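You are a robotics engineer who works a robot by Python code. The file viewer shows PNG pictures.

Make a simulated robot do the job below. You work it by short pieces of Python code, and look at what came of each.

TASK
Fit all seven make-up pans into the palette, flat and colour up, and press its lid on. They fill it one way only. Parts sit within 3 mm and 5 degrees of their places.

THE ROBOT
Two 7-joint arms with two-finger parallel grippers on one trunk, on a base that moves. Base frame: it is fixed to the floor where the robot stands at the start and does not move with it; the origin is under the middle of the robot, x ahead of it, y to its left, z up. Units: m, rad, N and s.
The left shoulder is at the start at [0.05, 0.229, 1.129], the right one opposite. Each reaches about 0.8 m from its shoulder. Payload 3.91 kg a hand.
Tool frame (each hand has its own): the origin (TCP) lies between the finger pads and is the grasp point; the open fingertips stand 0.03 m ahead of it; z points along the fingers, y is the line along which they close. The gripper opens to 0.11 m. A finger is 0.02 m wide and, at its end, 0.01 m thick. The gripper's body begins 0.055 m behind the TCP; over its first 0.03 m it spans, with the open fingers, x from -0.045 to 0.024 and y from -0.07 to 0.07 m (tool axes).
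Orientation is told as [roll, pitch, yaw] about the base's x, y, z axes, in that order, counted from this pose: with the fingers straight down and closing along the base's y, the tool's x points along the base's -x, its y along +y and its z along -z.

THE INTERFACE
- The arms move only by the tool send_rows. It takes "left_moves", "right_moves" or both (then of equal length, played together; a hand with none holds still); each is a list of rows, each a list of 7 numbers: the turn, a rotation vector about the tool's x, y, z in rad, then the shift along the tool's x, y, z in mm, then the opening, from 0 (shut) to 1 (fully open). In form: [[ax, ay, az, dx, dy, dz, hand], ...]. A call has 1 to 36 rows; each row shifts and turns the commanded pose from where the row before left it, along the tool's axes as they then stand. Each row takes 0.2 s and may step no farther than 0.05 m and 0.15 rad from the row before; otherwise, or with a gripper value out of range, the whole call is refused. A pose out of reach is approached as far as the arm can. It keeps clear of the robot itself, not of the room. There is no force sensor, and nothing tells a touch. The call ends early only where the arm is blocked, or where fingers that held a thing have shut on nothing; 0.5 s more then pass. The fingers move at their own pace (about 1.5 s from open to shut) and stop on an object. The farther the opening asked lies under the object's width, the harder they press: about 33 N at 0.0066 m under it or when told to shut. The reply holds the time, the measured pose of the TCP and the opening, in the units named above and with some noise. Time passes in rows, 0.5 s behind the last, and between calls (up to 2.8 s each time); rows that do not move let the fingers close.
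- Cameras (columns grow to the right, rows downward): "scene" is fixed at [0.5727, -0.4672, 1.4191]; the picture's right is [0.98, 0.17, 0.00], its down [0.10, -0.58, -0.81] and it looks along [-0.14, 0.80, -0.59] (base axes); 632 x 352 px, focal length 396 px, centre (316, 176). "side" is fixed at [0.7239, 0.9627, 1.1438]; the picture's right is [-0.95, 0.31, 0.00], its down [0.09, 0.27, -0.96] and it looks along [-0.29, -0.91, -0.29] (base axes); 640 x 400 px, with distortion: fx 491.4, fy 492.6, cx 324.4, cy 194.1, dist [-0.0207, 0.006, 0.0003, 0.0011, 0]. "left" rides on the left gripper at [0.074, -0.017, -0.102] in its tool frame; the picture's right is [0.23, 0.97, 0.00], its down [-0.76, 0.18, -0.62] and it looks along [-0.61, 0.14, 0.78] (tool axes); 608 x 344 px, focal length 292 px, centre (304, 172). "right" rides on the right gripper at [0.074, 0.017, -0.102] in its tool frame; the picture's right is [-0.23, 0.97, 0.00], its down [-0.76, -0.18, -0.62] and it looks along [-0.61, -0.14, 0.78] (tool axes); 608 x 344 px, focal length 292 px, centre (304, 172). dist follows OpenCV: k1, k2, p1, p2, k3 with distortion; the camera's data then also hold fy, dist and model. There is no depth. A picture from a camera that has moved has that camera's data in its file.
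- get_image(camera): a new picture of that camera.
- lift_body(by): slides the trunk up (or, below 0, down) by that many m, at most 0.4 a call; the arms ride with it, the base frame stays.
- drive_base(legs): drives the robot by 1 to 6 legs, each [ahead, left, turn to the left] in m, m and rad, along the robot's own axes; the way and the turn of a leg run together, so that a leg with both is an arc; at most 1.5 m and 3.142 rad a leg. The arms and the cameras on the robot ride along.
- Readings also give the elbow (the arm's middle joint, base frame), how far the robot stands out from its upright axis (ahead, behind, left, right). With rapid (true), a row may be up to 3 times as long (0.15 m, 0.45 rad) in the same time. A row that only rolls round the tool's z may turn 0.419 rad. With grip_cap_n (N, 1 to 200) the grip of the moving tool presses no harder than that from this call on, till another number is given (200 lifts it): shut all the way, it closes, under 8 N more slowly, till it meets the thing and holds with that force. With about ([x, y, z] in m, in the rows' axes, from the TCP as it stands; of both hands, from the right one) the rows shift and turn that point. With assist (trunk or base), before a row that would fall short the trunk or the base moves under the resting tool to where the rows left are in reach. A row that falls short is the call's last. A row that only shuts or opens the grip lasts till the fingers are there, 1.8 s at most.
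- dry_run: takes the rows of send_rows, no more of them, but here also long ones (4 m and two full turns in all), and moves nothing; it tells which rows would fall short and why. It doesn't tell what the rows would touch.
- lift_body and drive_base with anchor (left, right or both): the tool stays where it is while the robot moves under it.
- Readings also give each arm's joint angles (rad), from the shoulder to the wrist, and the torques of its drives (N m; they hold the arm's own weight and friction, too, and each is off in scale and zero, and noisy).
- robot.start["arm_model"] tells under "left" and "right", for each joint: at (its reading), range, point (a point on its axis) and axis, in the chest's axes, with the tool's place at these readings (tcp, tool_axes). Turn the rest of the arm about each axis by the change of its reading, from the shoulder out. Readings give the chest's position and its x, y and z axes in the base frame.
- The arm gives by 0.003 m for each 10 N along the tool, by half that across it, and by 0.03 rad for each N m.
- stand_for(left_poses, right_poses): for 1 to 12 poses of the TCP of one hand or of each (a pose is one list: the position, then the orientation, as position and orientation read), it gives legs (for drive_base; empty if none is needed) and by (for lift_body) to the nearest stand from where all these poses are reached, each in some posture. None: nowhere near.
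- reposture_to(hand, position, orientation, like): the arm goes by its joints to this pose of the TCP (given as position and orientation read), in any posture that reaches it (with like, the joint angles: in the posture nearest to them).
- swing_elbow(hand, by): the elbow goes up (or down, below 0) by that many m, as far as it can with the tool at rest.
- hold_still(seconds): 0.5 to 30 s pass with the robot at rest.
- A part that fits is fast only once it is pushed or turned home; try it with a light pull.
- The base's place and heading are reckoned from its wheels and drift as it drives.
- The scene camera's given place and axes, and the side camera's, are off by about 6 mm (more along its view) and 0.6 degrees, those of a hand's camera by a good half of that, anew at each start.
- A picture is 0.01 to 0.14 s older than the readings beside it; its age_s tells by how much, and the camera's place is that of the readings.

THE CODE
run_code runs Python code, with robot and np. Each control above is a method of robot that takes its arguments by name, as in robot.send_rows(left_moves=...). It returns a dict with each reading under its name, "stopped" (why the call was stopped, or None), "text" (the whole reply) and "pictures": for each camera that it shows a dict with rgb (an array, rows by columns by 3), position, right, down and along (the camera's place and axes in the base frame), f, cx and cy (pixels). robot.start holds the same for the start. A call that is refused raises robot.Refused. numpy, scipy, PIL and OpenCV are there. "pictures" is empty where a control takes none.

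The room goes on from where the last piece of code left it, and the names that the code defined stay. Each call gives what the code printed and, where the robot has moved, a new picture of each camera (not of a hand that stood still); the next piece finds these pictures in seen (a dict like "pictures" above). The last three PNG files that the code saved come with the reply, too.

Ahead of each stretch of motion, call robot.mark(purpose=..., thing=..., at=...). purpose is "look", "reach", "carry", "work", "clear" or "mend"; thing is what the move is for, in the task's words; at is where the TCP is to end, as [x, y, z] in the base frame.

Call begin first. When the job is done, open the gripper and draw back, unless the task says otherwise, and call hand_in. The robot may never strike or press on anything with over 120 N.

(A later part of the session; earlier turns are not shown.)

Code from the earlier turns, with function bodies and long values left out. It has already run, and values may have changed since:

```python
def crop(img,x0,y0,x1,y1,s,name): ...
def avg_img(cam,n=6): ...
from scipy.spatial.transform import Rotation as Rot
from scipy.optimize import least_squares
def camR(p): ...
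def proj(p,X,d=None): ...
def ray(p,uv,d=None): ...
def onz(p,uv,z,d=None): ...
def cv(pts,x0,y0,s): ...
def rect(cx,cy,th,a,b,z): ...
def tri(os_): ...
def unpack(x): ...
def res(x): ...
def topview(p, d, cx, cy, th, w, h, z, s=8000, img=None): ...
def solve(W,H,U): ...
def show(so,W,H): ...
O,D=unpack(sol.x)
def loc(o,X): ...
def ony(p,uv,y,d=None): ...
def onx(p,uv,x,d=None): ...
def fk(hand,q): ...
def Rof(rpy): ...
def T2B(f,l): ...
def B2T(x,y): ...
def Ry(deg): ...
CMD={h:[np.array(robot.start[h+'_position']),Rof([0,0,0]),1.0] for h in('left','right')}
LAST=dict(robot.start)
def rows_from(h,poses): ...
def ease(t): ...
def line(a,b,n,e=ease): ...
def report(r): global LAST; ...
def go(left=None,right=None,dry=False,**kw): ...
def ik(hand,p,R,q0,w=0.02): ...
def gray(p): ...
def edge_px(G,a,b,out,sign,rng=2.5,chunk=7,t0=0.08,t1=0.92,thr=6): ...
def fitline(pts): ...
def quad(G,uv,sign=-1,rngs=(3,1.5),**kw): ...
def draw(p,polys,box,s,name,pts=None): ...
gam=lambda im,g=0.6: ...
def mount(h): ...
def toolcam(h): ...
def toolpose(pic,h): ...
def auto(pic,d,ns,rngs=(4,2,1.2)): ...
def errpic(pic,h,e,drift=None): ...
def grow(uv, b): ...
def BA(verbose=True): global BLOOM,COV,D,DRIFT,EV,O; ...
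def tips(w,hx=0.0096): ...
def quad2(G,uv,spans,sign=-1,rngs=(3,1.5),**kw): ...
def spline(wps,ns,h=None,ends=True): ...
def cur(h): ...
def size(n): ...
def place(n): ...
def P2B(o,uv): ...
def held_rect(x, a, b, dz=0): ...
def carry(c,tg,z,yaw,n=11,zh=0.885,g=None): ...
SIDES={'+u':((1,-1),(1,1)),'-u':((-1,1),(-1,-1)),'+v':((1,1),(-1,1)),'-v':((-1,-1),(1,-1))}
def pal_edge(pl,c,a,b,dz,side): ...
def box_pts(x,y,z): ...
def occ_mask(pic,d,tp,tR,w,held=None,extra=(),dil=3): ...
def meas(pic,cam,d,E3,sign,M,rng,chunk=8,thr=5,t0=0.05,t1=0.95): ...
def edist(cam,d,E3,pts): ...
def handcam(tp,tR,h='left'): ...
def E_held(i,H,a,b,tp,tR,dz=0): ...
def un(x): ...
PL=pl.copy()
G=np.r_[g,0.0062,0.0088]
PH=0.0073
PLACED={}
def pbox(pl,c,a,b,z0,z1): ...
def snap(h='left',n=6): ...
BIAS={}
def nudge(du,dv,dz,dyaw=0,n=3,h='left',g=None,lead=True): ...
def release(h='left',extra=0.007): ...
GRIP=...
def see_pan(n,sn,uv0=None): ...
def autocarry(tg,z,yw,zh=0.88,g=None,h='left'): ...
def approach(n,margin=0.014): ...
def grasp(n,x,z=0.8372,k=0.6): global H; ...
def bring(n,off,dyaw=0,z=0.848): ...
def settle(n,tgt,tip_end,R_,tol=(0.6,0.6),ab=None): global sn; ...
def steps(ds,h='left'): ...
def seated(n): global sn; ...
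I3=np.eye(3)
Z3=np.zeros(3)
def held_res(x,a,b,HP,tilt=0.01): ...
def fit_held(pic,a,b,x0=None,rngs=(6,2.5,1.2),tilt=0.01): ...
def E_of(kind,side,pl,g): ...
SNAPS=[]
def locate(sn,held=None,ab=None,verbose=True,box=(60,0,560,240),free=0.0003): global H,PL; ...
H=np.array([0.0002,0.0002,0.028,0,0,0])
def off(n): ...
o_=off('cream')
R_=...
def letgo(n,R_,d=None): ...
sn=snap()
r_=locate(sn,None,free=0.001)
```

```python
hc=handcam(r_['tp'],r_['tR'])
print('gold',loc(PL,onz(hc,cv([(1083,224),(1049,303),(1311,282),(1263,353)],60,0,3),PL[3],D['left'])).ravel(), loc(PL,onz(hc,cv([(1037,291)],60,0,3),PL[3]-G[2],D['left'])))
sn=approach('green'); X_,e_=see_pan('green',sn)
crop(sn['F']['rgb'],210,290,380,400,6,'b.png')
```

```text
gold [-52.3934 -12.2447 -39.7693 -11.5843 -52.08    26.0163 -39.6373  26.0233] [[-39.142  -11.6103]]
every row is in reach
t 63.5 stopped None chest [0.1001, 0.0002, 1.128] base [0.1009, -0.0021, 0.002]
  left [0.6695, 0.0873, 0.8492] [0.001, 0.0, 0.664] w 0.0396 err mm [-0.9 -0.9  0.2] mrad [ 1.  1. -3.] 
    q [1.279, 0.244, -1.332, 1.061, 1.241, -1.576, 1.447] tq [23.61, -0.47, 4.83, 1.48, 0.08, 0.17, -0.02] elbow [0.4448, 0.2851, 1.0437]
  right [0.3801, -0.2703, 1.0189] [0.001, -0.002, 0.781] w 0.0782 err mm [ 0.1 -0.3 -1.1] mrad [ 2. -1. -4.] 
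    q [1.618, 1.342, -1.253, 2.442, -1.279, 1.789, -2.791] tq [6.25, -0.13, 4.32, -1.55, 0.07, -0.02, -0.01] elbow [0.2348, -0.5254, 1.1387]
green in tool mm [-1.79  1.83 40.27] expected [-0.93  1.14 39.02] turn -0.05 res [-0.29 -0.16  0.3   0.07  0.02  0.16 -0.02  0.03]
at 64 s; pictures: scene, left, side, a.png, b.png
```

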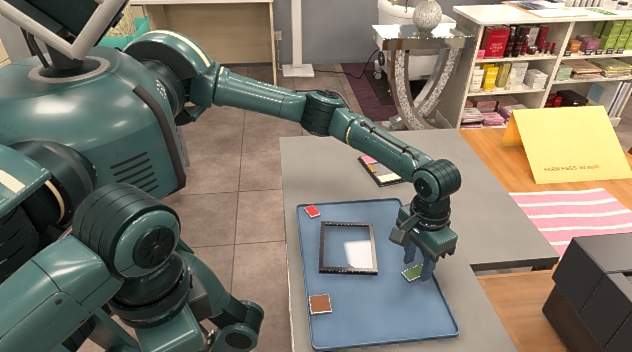

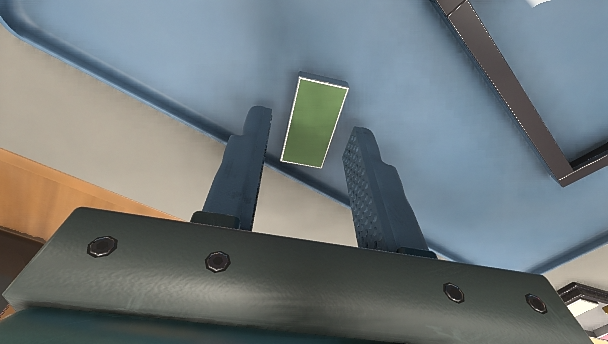

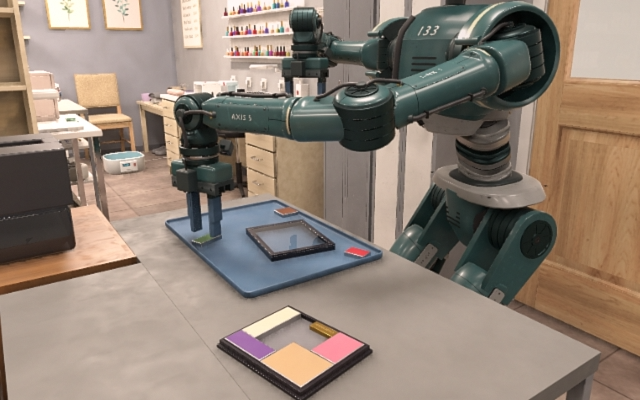

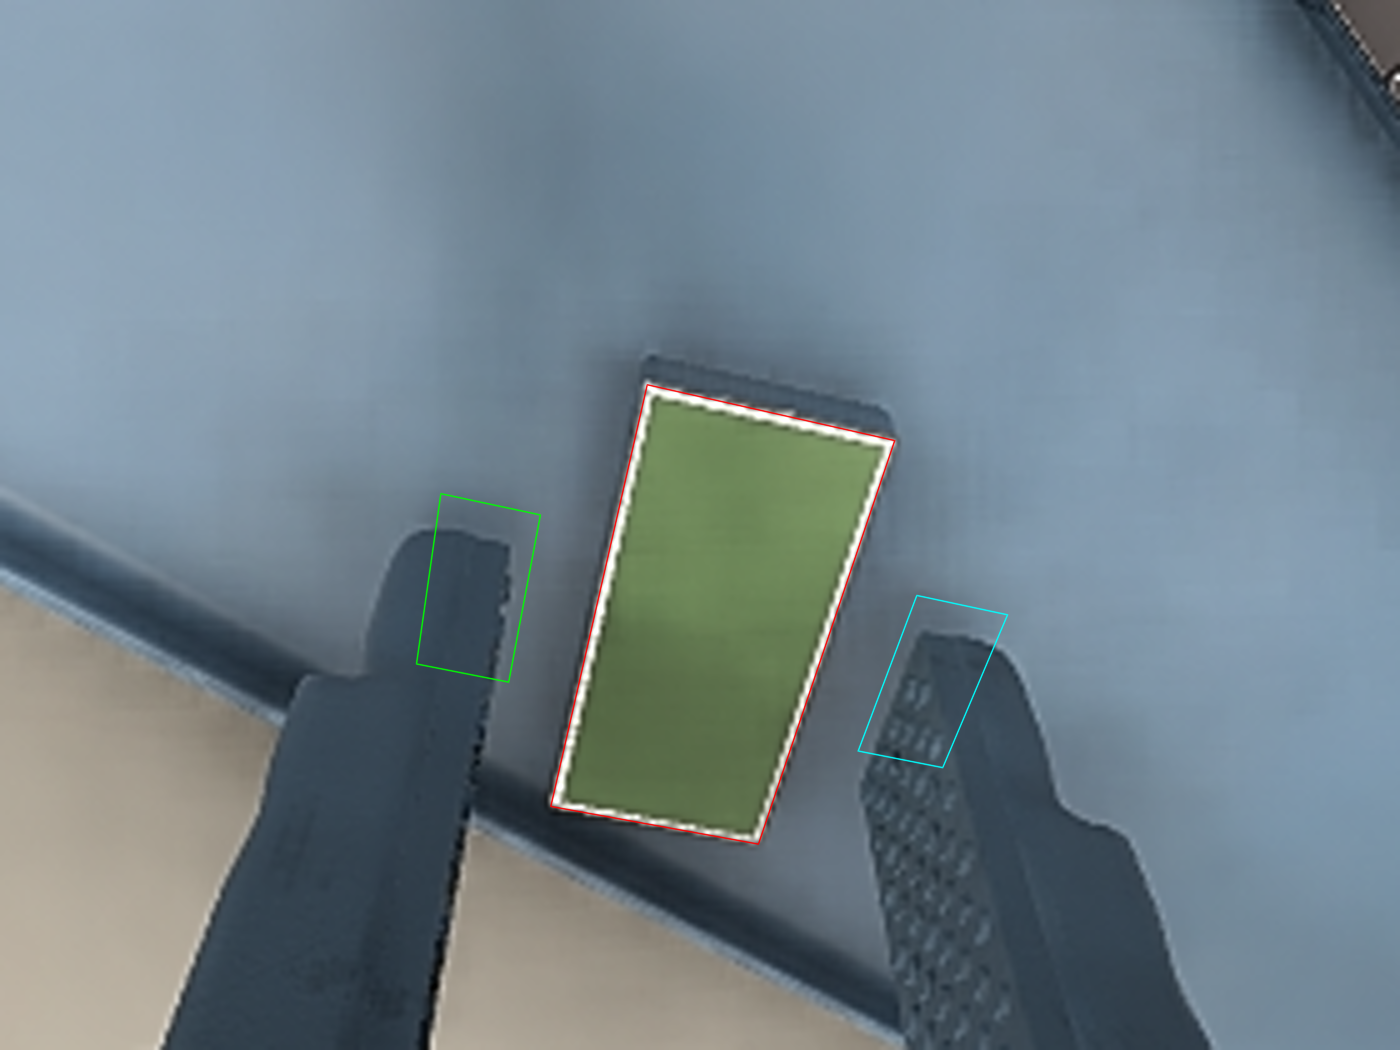

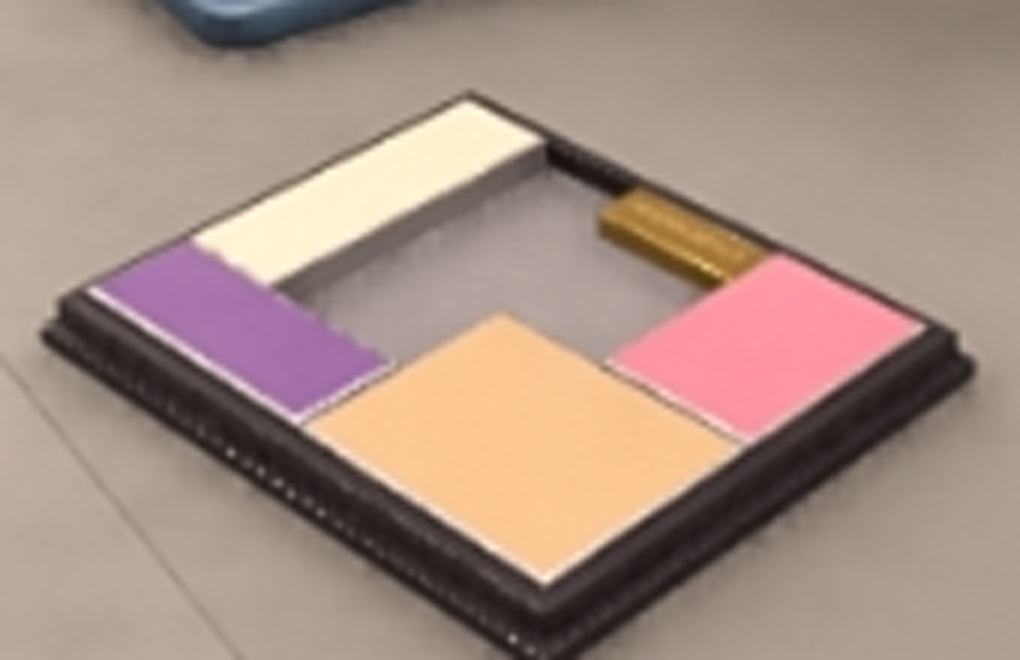

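```python
SNgreen=sn
if grasp('green',X_,z=0.8374,k=0.6):
    sn=bring('green',(0.0,1.5),z=0.8475); R_=locate(sn,'green')
```

```text
t 66.1 stopped None chest [0.1001, 0.0003, 1.128] base [0.1009, -0.0021, 0.002]
  left [0.6703, 0.0894, 0.8376] [-0.001, -0.002, 0.664] w 0.0249 err mm [-0.3 -0.3  0.2] mrad [ 0. -2. -4.] 
    q [1.262, 0.244, -1.335, 1.054, 1.23, -1.555, 1.44] tq [23.62, -0.81, 4.96, 1.45, 0.12, 0.01, -0.09] elbow [0.4451, 0.2871, 1.04]
  right [0.3801, -0.2703, 1.0189] [0.001, -0.002, 0.781] w 0.0782 err mm [ 0.1 -0.3 -1.1] mrad [ 2. -1. -4.] 
    q [1.618, 1.344, -1.253, 2.442, -1.279, 1.789, -2.791] tq [7.1, -0.39, 4.39, -1.33, 0.08, 0.02, 0.03] elbow [0.2348, -0.5254, 1.1387]
held mm [-1.52  0.33 29.82] deg [ 0.04 -0.41  0.34] res [(7, 0.02), (13, -0.06), (5, 0.03), (3, -0.07)]
at 66 s; pictures: scene, left, side, c.png
```

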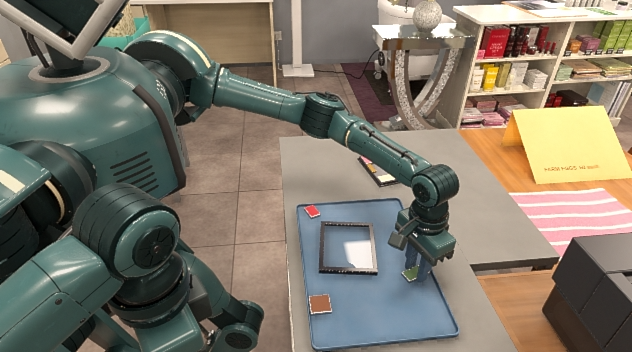

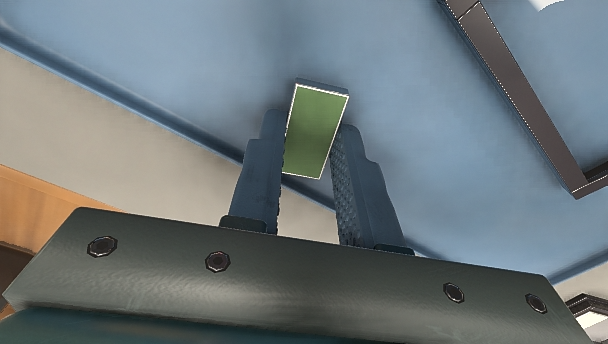

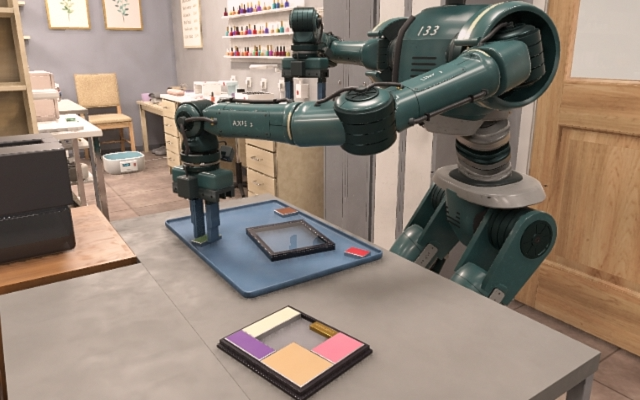

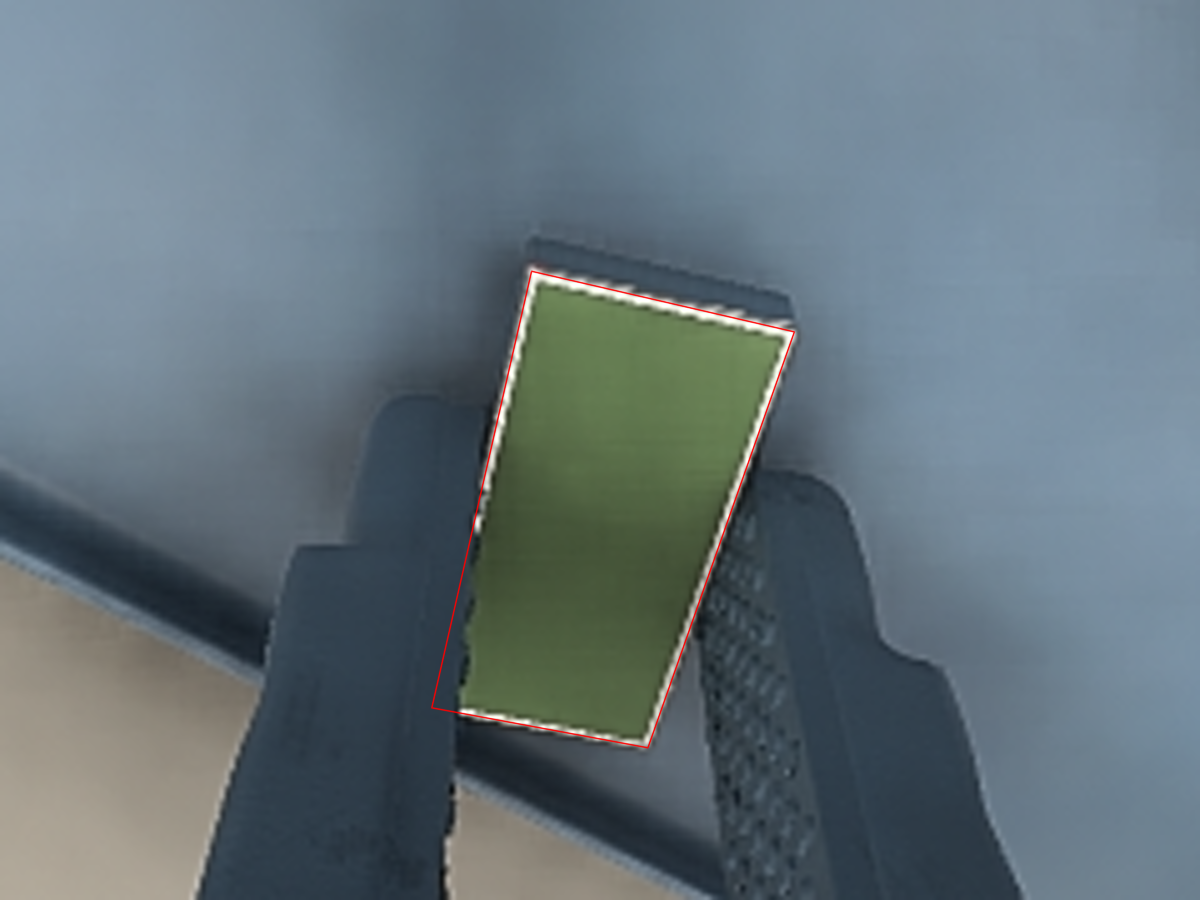

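```python
H0=H.copy()
robot.mark(purpose="carry",thing="green make-up pan",at=[*P2B(PL,place('green')).tolist(),0.843])
go(left=steps([(0,0,5),(0,0,12)]))
H,q=fit_held(avg_img('left',5),*GRIP['green'][1],H,rngs=(3,1.2))
if abs(H[2]-H0[2])<0.0009 and abs(H[4]-H0[4])<0.02 and LAST['left_gripper_width']>0.024:
    sn=bring('green',(0.0,1.5),z=0.8485); R_=locate(sn,'green')
```

```text
t 66.9 stopped None chest [0.1001, 0.0003, 1.128] base [0.1009, -0.0021, 0.002]
  left [0.6709, 0.0886, 0.8498] [-0.001, -0.002, 0.664] w 0.0249 err mm [ 0.3 -1.1  0.4] mrad [ 0. -2. -4.] 
    q [1.278, 0.25, -1.325, 1.07, 1.236, -1.578, 1.447] tq [24.6, -0.64, 5.02, 1.27, 0.16, -0.04, -0.08] elbow [0.4457, 0.2889, 1.0425]
  right [0.3801, -0.2704, 1.0189] [0.001, -0.002, 0.781] w 0.0782 err mm [ 0.1 -0.4 -1.1] mrad [ 2. -1. -4.] 
    q [1.618, 1.344, -1.253, 2.442, -1.279, 1.789, -2.791] tq [6.94, -0.13, 4.39, -1.6, 0.09, 0.04, 0.1] elbow [0.2348, -0.5254, 1.1387]
held mm [-1.51  0.32 29.78] deg [ 0.03 -0.41  0.32] res [(6, 0.02), (13, -0.06), (5, 0.03), (3, -0.07)]
every row is in reach
t 70.0 stopped None chest [0.1001, 0.0003, 1.1282] base [0.1009, -0.0021, 0.002]
  left [0.5927, 0.4283, 0.8486] [-0.001, 0.001, 0.515] w 0.0249 err mm [ 1.1 -0.5  0.1] mrad [-1.  0.  4.] 
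    q [1.155, 1.084, -1.253, 1.395, 1.395, -1.484, 0.801] tq [16.62, 2.3, 5.61, 0.83, 0.07, 0.1, -0.06] elbow [0.2991, 0.4956, 1.0643]
  right [0.3801, -0.2703, 1.0189] [0.001, -0.002, 0.781] w 0.0782 err mm [ 0.1 -0.3 -1.1] mrad [ 2. -1. -4.] 
    q [1.618, 1.344, -1.253, 2.442, -1.281, 1.789, -2.791] tq [6.98, -0.81, 4.23, -1.5, 0.05, 0.02, -0.03] elbow [0.2348, -0.5254, 1.1387]
held mm [-1.29  0.23 29.59] deg [ 0.03 -0.49  0.32] res [(7, 0.18), (13, -0.06), (5, 0.03), (2, -0.11)]
h:out+u(6) 0.06; h:in-u(5) 0.12; h:out+v(17) -0.03; h:ledge-v(15) -0.22; h:gold+u(7) -0.12; h:gold-u(8) 0.06; h:tan-u(4) 0.01; h:tan+v(4) -0.01; h:tan-v(2) 0.01; h:pink+u(4) 0.11; h:pink-u(7) 0.07; h:pink+v(9) 0.09; h:pink-v(7) 0.09; h:purple+u(4) 0.23; h:purple-u(5) 0.20; h:purple+v(2) 0.01; h:cream-u(6) -0.00; h:cream-v(7) 0.02; s:base+u(10) 0.03; s:base+v(8) -0.00; s:held2(2) -0.12
palette moved [-0.06 -0.02 -0.27  0.  ] tool-reading [ 1.5  0.3 -0.3 -1.3  0.2 -0.3] tool-cmd [ 1.35 -0.7  -0.15]
  tan: u 0.92..51.42 v 1.47..64.97 turn 0.02 off [0.17 0.72]
  pink: u -51.32..-0.82 v 27.34..64.84 turn -0.00 off [-0.07  0.59]
  purple: u 27.01..51.51 v -63.95..-0.45 turn -0.05 off [0.26 0.3 ]
  cream: u -50.69..25.81 v -64.23..-39.73 turn -0.15 off [0.56 0.02]
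tips over rim [10.49 10.44 10.44 10.39]
HELD u -50.67..-0.17 v -38.19..-13.69 turn -0.12 off [0.58 0.06] bottom over floor [9.29 9.22 9.54 9.61] H [-1.3  0.2 29.5  0.6 -8.9  5.6]
at 70 s; pictures: scene, left, side, a.png, b.png
```

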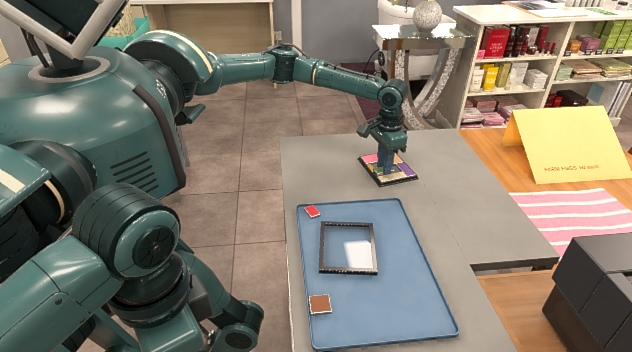

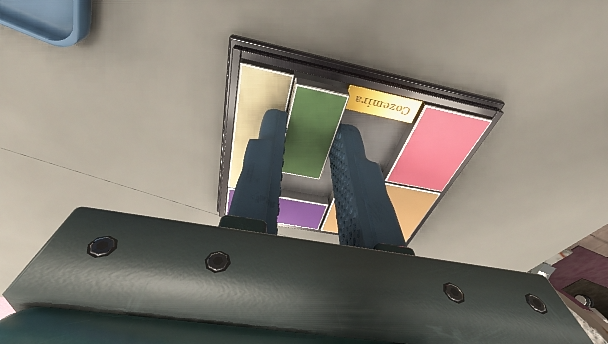

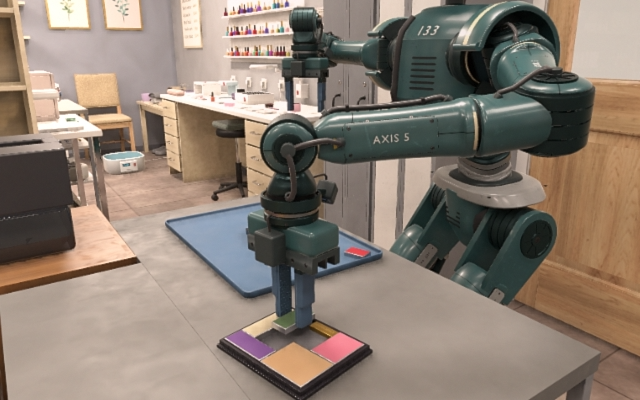

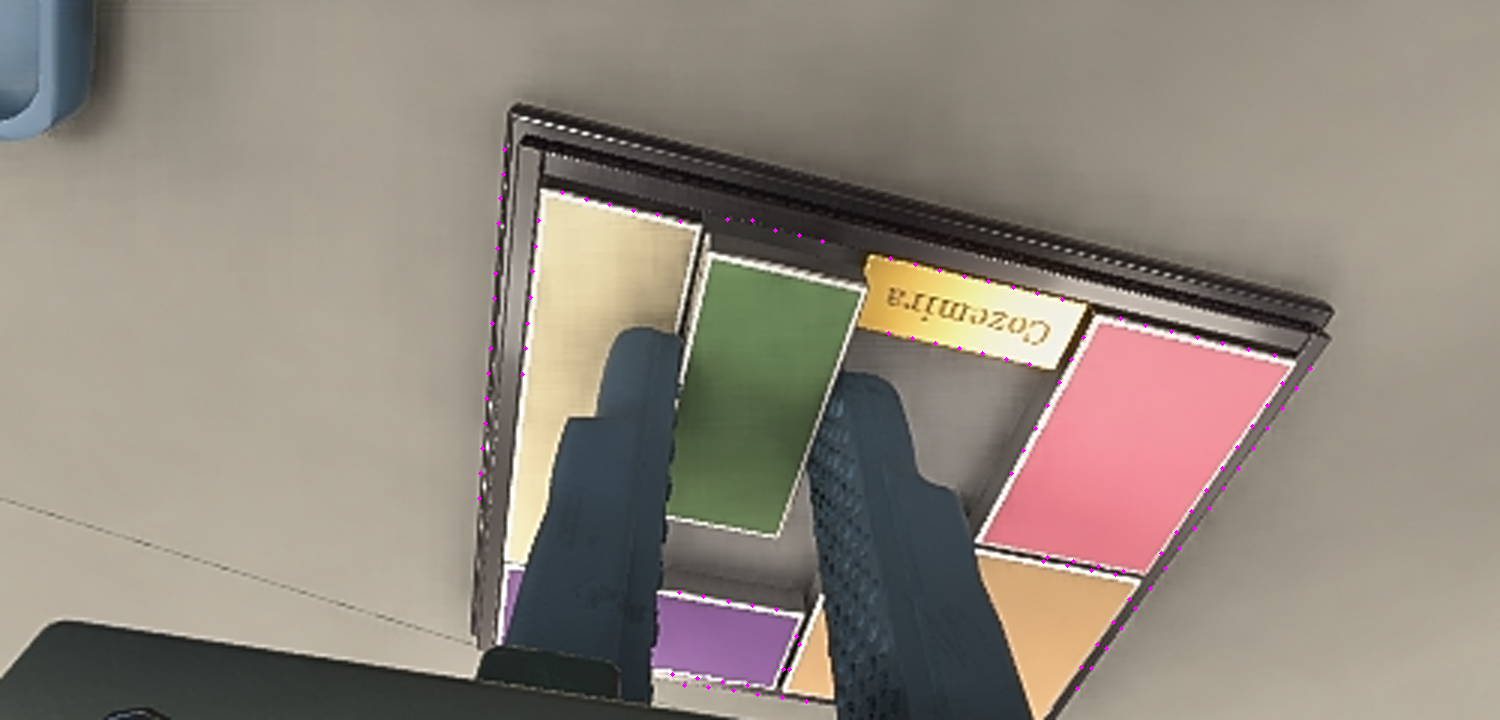

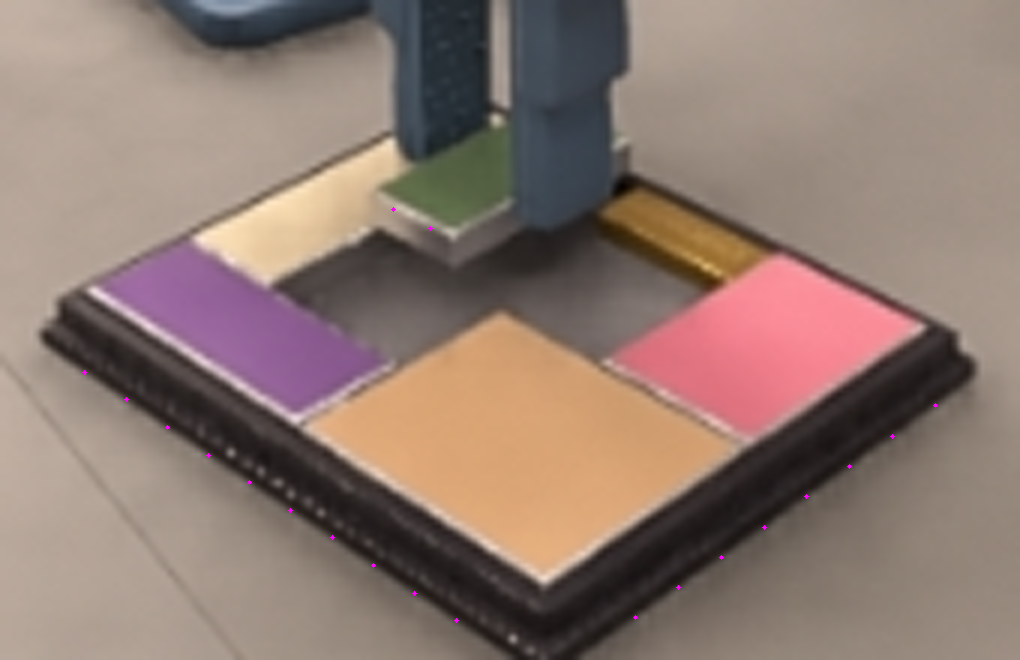

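```python
go(left=nudge(0.0,-0.1,-2.8,0,n=2))
sn=snap(); R_=locate(sn,'green'); o_=off('green')
if o_[0]>-0.4 and -0.8<o_[1]<0.6 and abs(R_['th'])<0.6:
    dz=5.0-R_['tipz']*1000; du=-0.4-o_[0]; dv=(-0.2-o_[1])*0.6
    go(left=steps([(du*0.2,dv,dz*0.6),(du*0.6,dv,dz*0.95),(du,dv,dz,-R_['th']*0.4)]))
    sn=snap(); R_=locate(sn,'green')
```

```text
t 70.8 stopped None chest [0.1001, 0.0003, 1.1282] base [0.1009, -0.0021, 0.002]
  left [0.5931, 0.4292, 0.8462] [-0.001, -0.001, 0.515] w 0.0249 err mm [1.4 0.5 0.5] mrad [-0. -1.  4.] 
    q [1.148, 1.082, -1.255, 1.391, 1.391, -1.477, 0.799] tq [16.42, 2.16, 5.6, 0.64, 0.12, 0.04, -0.11] elbow [0.3021, 0.4966, 1.0653]
  right [0.3801, -0.2703, 1.0189] [0.001, -0.002, 0.781] w 0.0782 err mm [ 0.1 -0.3 -1.1] mrad [ 2. -1. -4.] 
    q [1.618, 1.344, -1.253, 2.442, -1.281, 1.789, -2.791] tq [6.77, -0.58, 4.2, -1.8, 0.07, 0.0, 0.04] elbow [0.2348, -0.5254, 1.1387]
held mm [-1.02  0.15 29.24] deg [ 0.06 -0.46  0.2 ] res [(7, 0.02), (13, -0.08), (5, 0.04), (2, -0.07)]
h:out+v(16) -0.08; h:ledge-v(16) -0.20; h:gold+u(8) -0.03; h:gold-u(8) -0.03; h:tan-u(4) -0.00; h:tan+v(4) -0.02; h:tan-v(2) -0.02; h:pink+u(4) 0.17; h:pink-u(7) 0.12; h:pink+v(9) 0.08; h:pink-v(7) 0.07; h:purple-u(5) 0.02; h:purple+v(2) 0.01; h:cream-u(5) -0.02; h:cream-v(8) 0.00; s:base+u(10) -0.02; s:base+v(8) 0.01; s:held2(2) 0.08
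palette moved [ 0.07  0.02 -0.37  0.  ] tool-reading [-0.   0.2 -0.2 -0.7  0.5  0.1] tool-cmd [ 1.32 -0.47 -0.75]
  tan: u 0.92..51.42 v 1.46..64.96 turn 0.03 off [0.17 0.71]
  pink: u -51.32..-0.82 v 27.33..64.83 turn 0.02 off [-0.07  0.58]
  purple: u 26.98..51.48 v -63.91..-0.41 turn 0.01 off [0.23 0.34]
  cream: u -50.58..25.92 v -64.27..-39.77 turn -0.19 off [ 0.67 -0.02]
tips over rim [7.07 7.05 7.02 7.  ]
HELD u -50.77..-0.28 v -38.11..-13.61 turn 0.03 off [0.47 0.14] bottom over floor [5.98 5.91 6.36 6.43] H [ -1.1   0.2  29.4   0.8 -10.    3.2]
t 71.7 stopped None chest [0.1001, 0.0004, 1.1282] base [0.1009, -0.0021, 0.002]
  left [0.5926, 0.4267, 0.8436] [0.0, -0.001, 0.515] w 0.0249 err mm [ 1.6 -1.4 -0.1] mrad [ 0. -1.  4.] 
    q [1.147, 1.082, -1.255, 1.398, 1.389, -1.475, 0.806] tq [16.49, 2.06, 5.75, 1.49, 0.5, 0.04, -0.09] elbow [0.3008, 0.4939, 1.0635]
  right [0.3801, -0.2702, 1.0189] [0.001, -0.002, 0.781] w 0.0782 err mm [ 0.1 -0.2 -1.1] mrad [ 2. -1. -4.] 
    q [1.618, 1.344, -1.253, 2.442, -1.281, 1.789, -2.791] tq [6.68, -0.31, 4.43, -1.37, 0.04, 0.05, 0.04] elbow [0.2348, -0.5254, 1.1387]
held mm [-0.63 -0.04 28.52] deg [0.02 0.01 0.03] res [(7, -0.01), (13, -0.02), (5, 0.01), (3, -0.03)]
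h:base-u(2) 0.53; h:out+v(16) -0.10; h:ledge-v(15) -0.27; h:gold+u(8) 0.07; h:gold-u(8) -0.19; h:tan-u(4) -0.00; h:tan+v(4) 0.01; h:tan-v(2) -0.01; h:pink+u(4) 0.09; h:pink-u(7) 0.07; h:pink+v(9) 0.08; h:pink-v(7) 0.08; h:purple-u(5) -0.02; h:purple+v(2) 0.02; h:cream-u(6) -0.01; h:cream-v(8) 0.01; s:base+u(10) -0.04; s:base+v(8) 0.02; s:held2(2) 0.38
palette moved [ 0.03 -0.02 -2.08 -0.  ] tool-reading [ 0.3  0.8 -0.6 -0.9  0.9  0.7] tool-cmd [ 1.69 -0.79 -0.14]
  tan: u 0.93..51.43 v 1.52..65.02 turn 0.03 off [0.18 0.77]
  pink: u -51.33..-0.83 v 27.27..64.77 turn 0.09 off [-0.08  0.52]
  purple: u 27.05..51.55 v -63.83..-0.33 turn 0.01 off [0.3  0.42]
  cream: u -50.46..26.04 v -64.36..-39.86 turn -0.07 off [ 0.79 -0.11]
tips over rim [5.62 5.62 5.6  5.61]
HELD u -51.64..-1.14 v -38.90..-14.40 turn 0.36 off [-0.39 -0.65] bottom over floor [5.14 5.13 5.32 5.33] H [-0.9  0.  28.9 -0.1 -3.5  0.1]
at 72 s; pictures: scene, left, side, a.png, b.png
```

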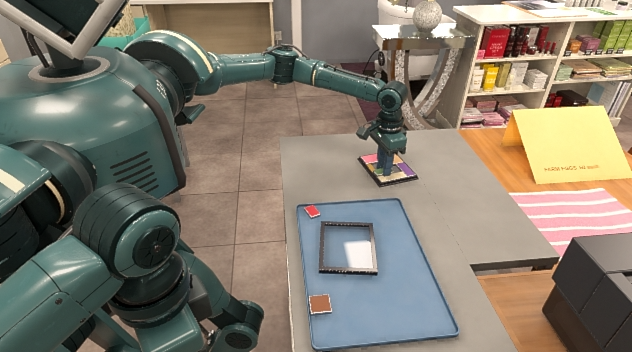

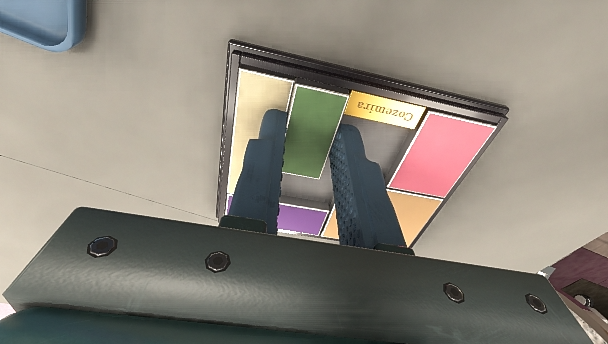

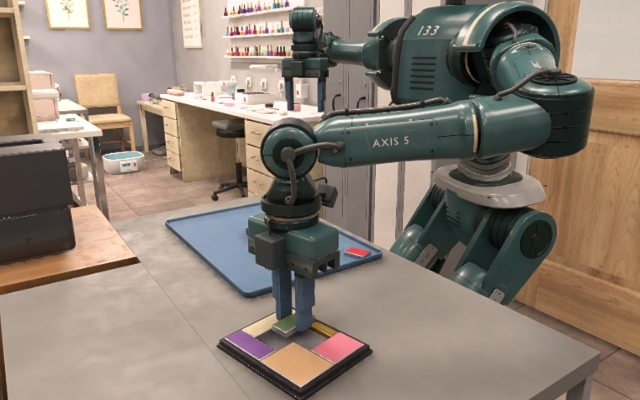

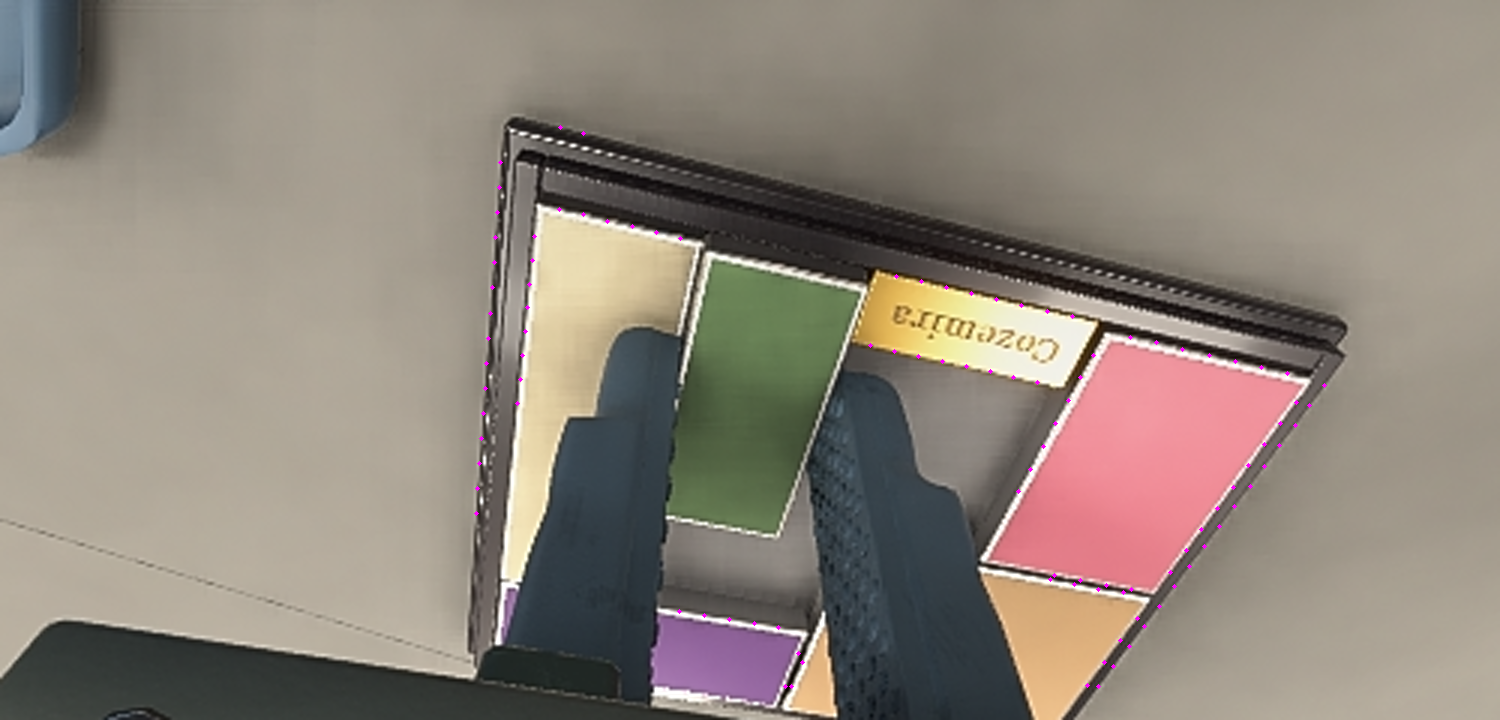

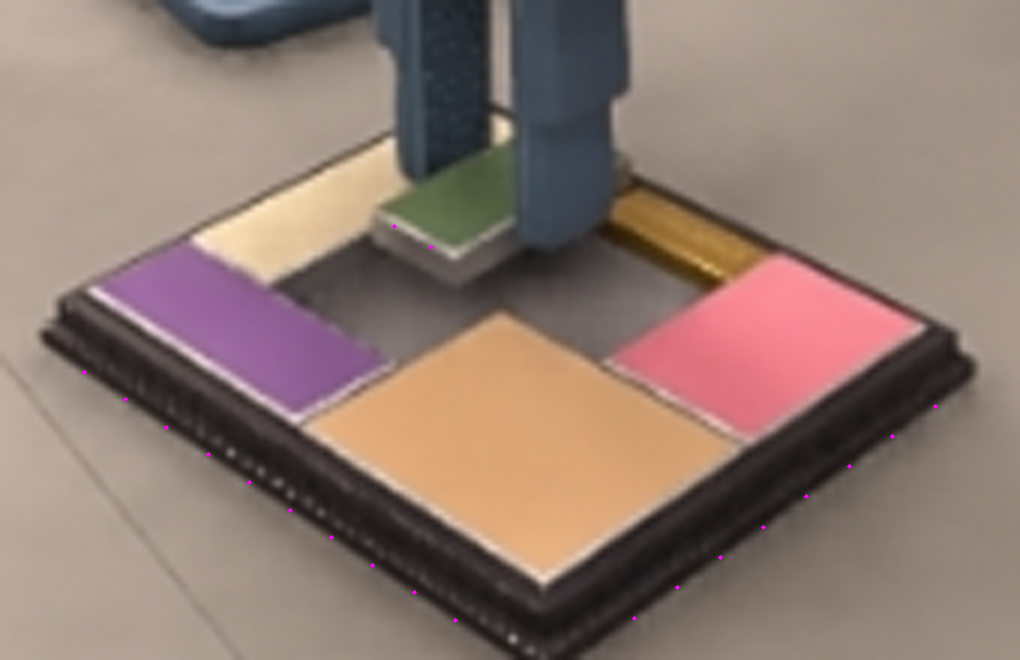

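```python
letgo('green',R_,(0.4,0.1,-0.7))
sn=snap(); r_=locate(sn,None,free=0.0007)
```

```text
t 72.1 stopped None chest [0.1, 0.0003, 1.1282] base [0.1009, -0.0022, 0.002]
  left [0.5923, 0.4272, 0.8442] [0.0, 0.001, 0.515] w 0.0249 err mm [ 1.  -1.2  1.2] mrad [-0.  1.  4.] 
    q [1.145, 1.082, -1.255, 1.395, 1.389, -1.473, 0.805] tq [16.41, 1.88, 5.97, 0.66, 0.32, 0.17, -0.15] elbow [0.2992, 0.4937, 1.0649]
  right [0.38, -0.2704, 1.0189] [0.001, -0.002, 0.781] w 0.0782 err mm [ 0.  -0.4 -1.1] mrad [ 2. -1. -4.] 
    q [1.618, 1.344, -1.253, 2.442, -1.281, 1.789, -2.791] tq [6.74, -0.67, 4.56, -1.51, 0.08, -0.01, -0.02] elbow [0.2348, -0.5254, 1.1387]
t 72.7 stopped None chest [0.1001, 0.0003, 1.1282] base [0.1009, -0.0022, 0.002]
  left [0.5923, 0.427, 0.8441] [-0.002, -0.001, 0.514] w 0.0321 err mm [ 1.  -1.4  1.1] mrad [-1. -2.  3.] 
    q [1.145, 1.082, -1.255, 1.395, 1.389, -1.473, 0.805] tq [16.63, 2.74, 5.83, 0.93, 0.13, -0.03, -0.06] elbow [0.301, 0.4926, 1.069]
  right [0.3801, -0.2704, 1.0189] [0.001, -0.002, 0.781] w 0.0782 err mm [ 0.1 -0.4 -1.1] mrad [ 2. -1. -4.] 
    q [1.618, 1.344, -1.253, 2.442, -1.281, 1.789, -2.791] tq [6.5, -0.61, 4.54, -1.2, -0.01, 0.02, -0.02] elbow [0.2348, -0.5254, 1.1387]
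h:base-u(11) 0.34; h:out+v(15) -0.09; h:ledge-v(10) -0.17; h:gold+u(8) 0.12; h:gold-u(8) -0.23; h:tan-u(3) 0.00; h:tan+v(3) -0.02; h:tan-v(4) -0.02; h:pink+u(3) 0.07; h:pink-u(7) 0.05; h:pink+v(9) 0.11; h:pink-v(6) 0.09; h:purple-u(6) -0.01; h:purple+v(2) 0.01; h:cream-u(6) 0.03; h:cream+v(8) 0.02; h:cream-v(6) 0.02; h:green+u(4) 0.03; h:green-u(4) 0.02; h:green+v(9) 0.07; h:green-v(9) 0.07; s:base+u(10) -0.00; s:base+v(8) 0.01
palette moved [-0.15 -0.28 -2.46  0.  ] tool-reading [ 0.6  0.7 -1.2 -0.7  0.7  0.8] tool-cmd [ 1.33 -1.46 -0.35]
  tan: u 0.88..51.38 v 1.63..65.13 turn 0.18 off [0.13 0.88]
  pink: u -51.36..-0.86 v 27.30..64.80 turn 0.10 off [-0.11  0.55]
  purple: u 27.12..51.62 v -63.63..-0.13 turn 0.01 off [0.37 0.62]
  cream: u -50.43..26.07 v -64.23..-39.73 turn 0.32 off [0.82 0.02]
  green: u -51.11..-0.61 v -38.50..-14.00 turn 0.21 off [ 0.14 -0.25]
tips over rim [4.73 4.71 4.69 4.67]
at 73 s; pictures: scene, left, side, a.png, b.png
```

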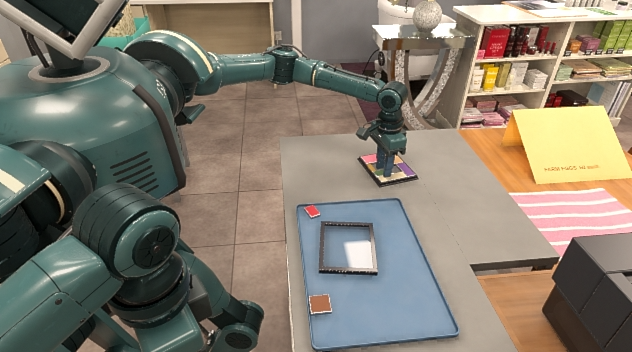

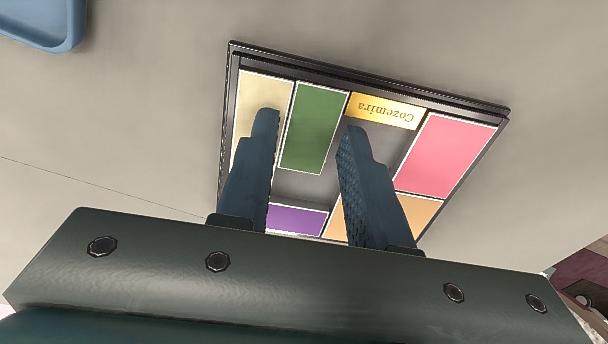

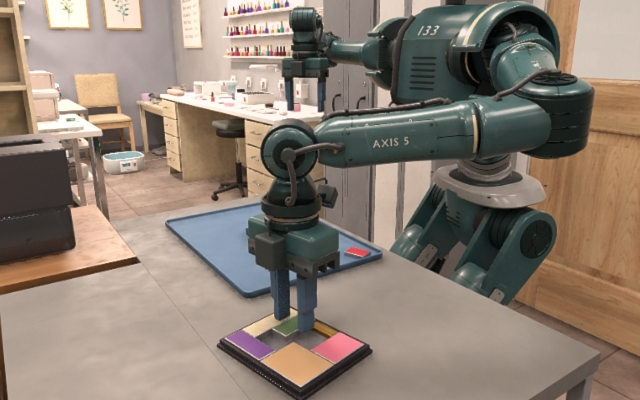

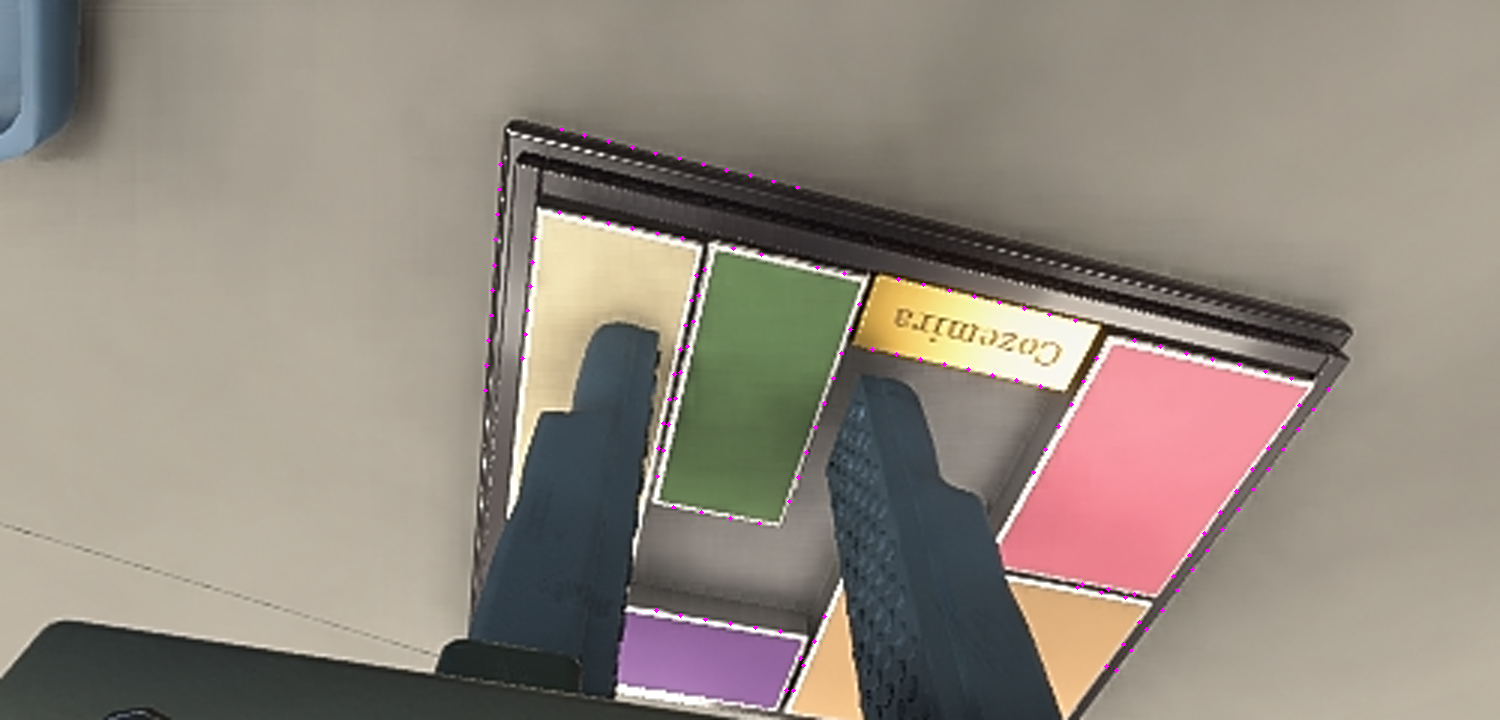

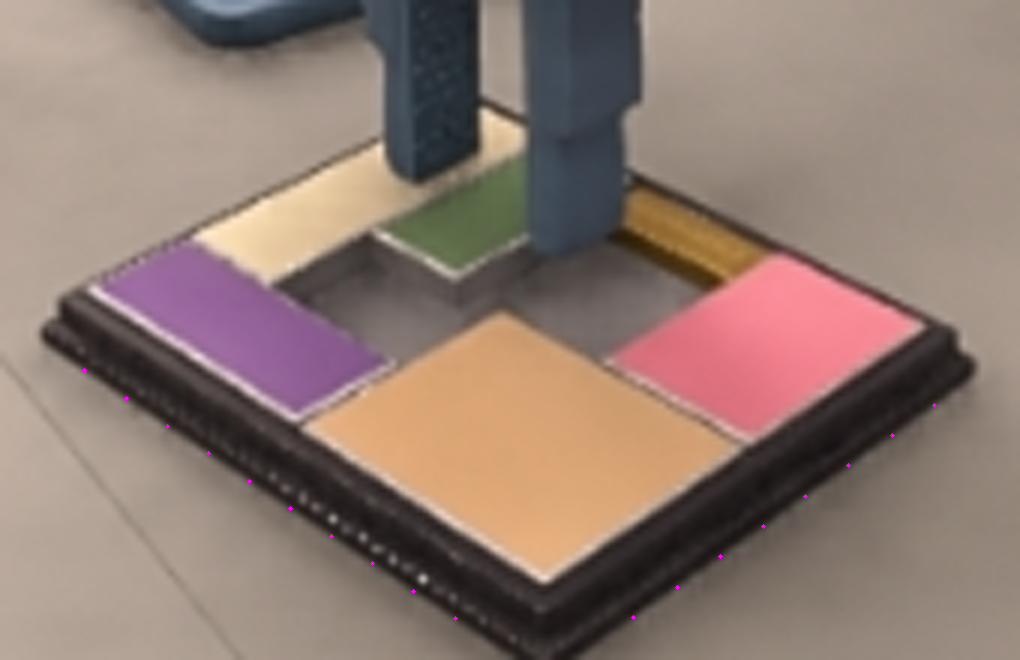

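```python
sn=approach('brown'); X_,e_=see_pan('brown',sn)
crop(sn['F']['rgb'],210,290,380,400,6,'b.png')
```

```text
every row is in reach
t 76.4 stopped None chest [0.1008, 0.0007, 1.1298] base [0.1009, -0.0021, 0.002]
  left [0.4964, -0.0214, 0.8496] [0.003, -0.002, 0.303] w 0.05 err mm [ 0.8 -1.2  0.6] mrad [ 3. -1. -1.] 
    q [1.187, 0.201, -1.422, 1.682, 1.201, -1.677, 1.738] tq [18.36, -1.49, 5.68, 1.61, 0.09, 0.12, -0.11] elbow [0.4394, 0.2703, 1.0183]
  right [0.3801, -0.2703, 1.0189] [0.001, -0.002, 0.781] w 0.0782 err mm [ 0.1 -0.3 -1.1] mrad [ 2. -1. -4.] 
    q [1.614, 1.344, -1.255, 2.443, -1.285, 1.785, -2.791] tq [6.73, 0.0, 4.1, -1.52, 0.06, 0.04, -0.01] elbow [0.2371, -0.5267, 1.1368]
brown in tool mm [-0.95  2.68 40.66] expected [ 0.08  2.13 39.77] turn 0.02 res [ 0.05 -0.07  0.02 -0.07  0.14  0.08 -0.22  0.13]
at 76 s; pictures: scene, left, side, a.png, b.png
```

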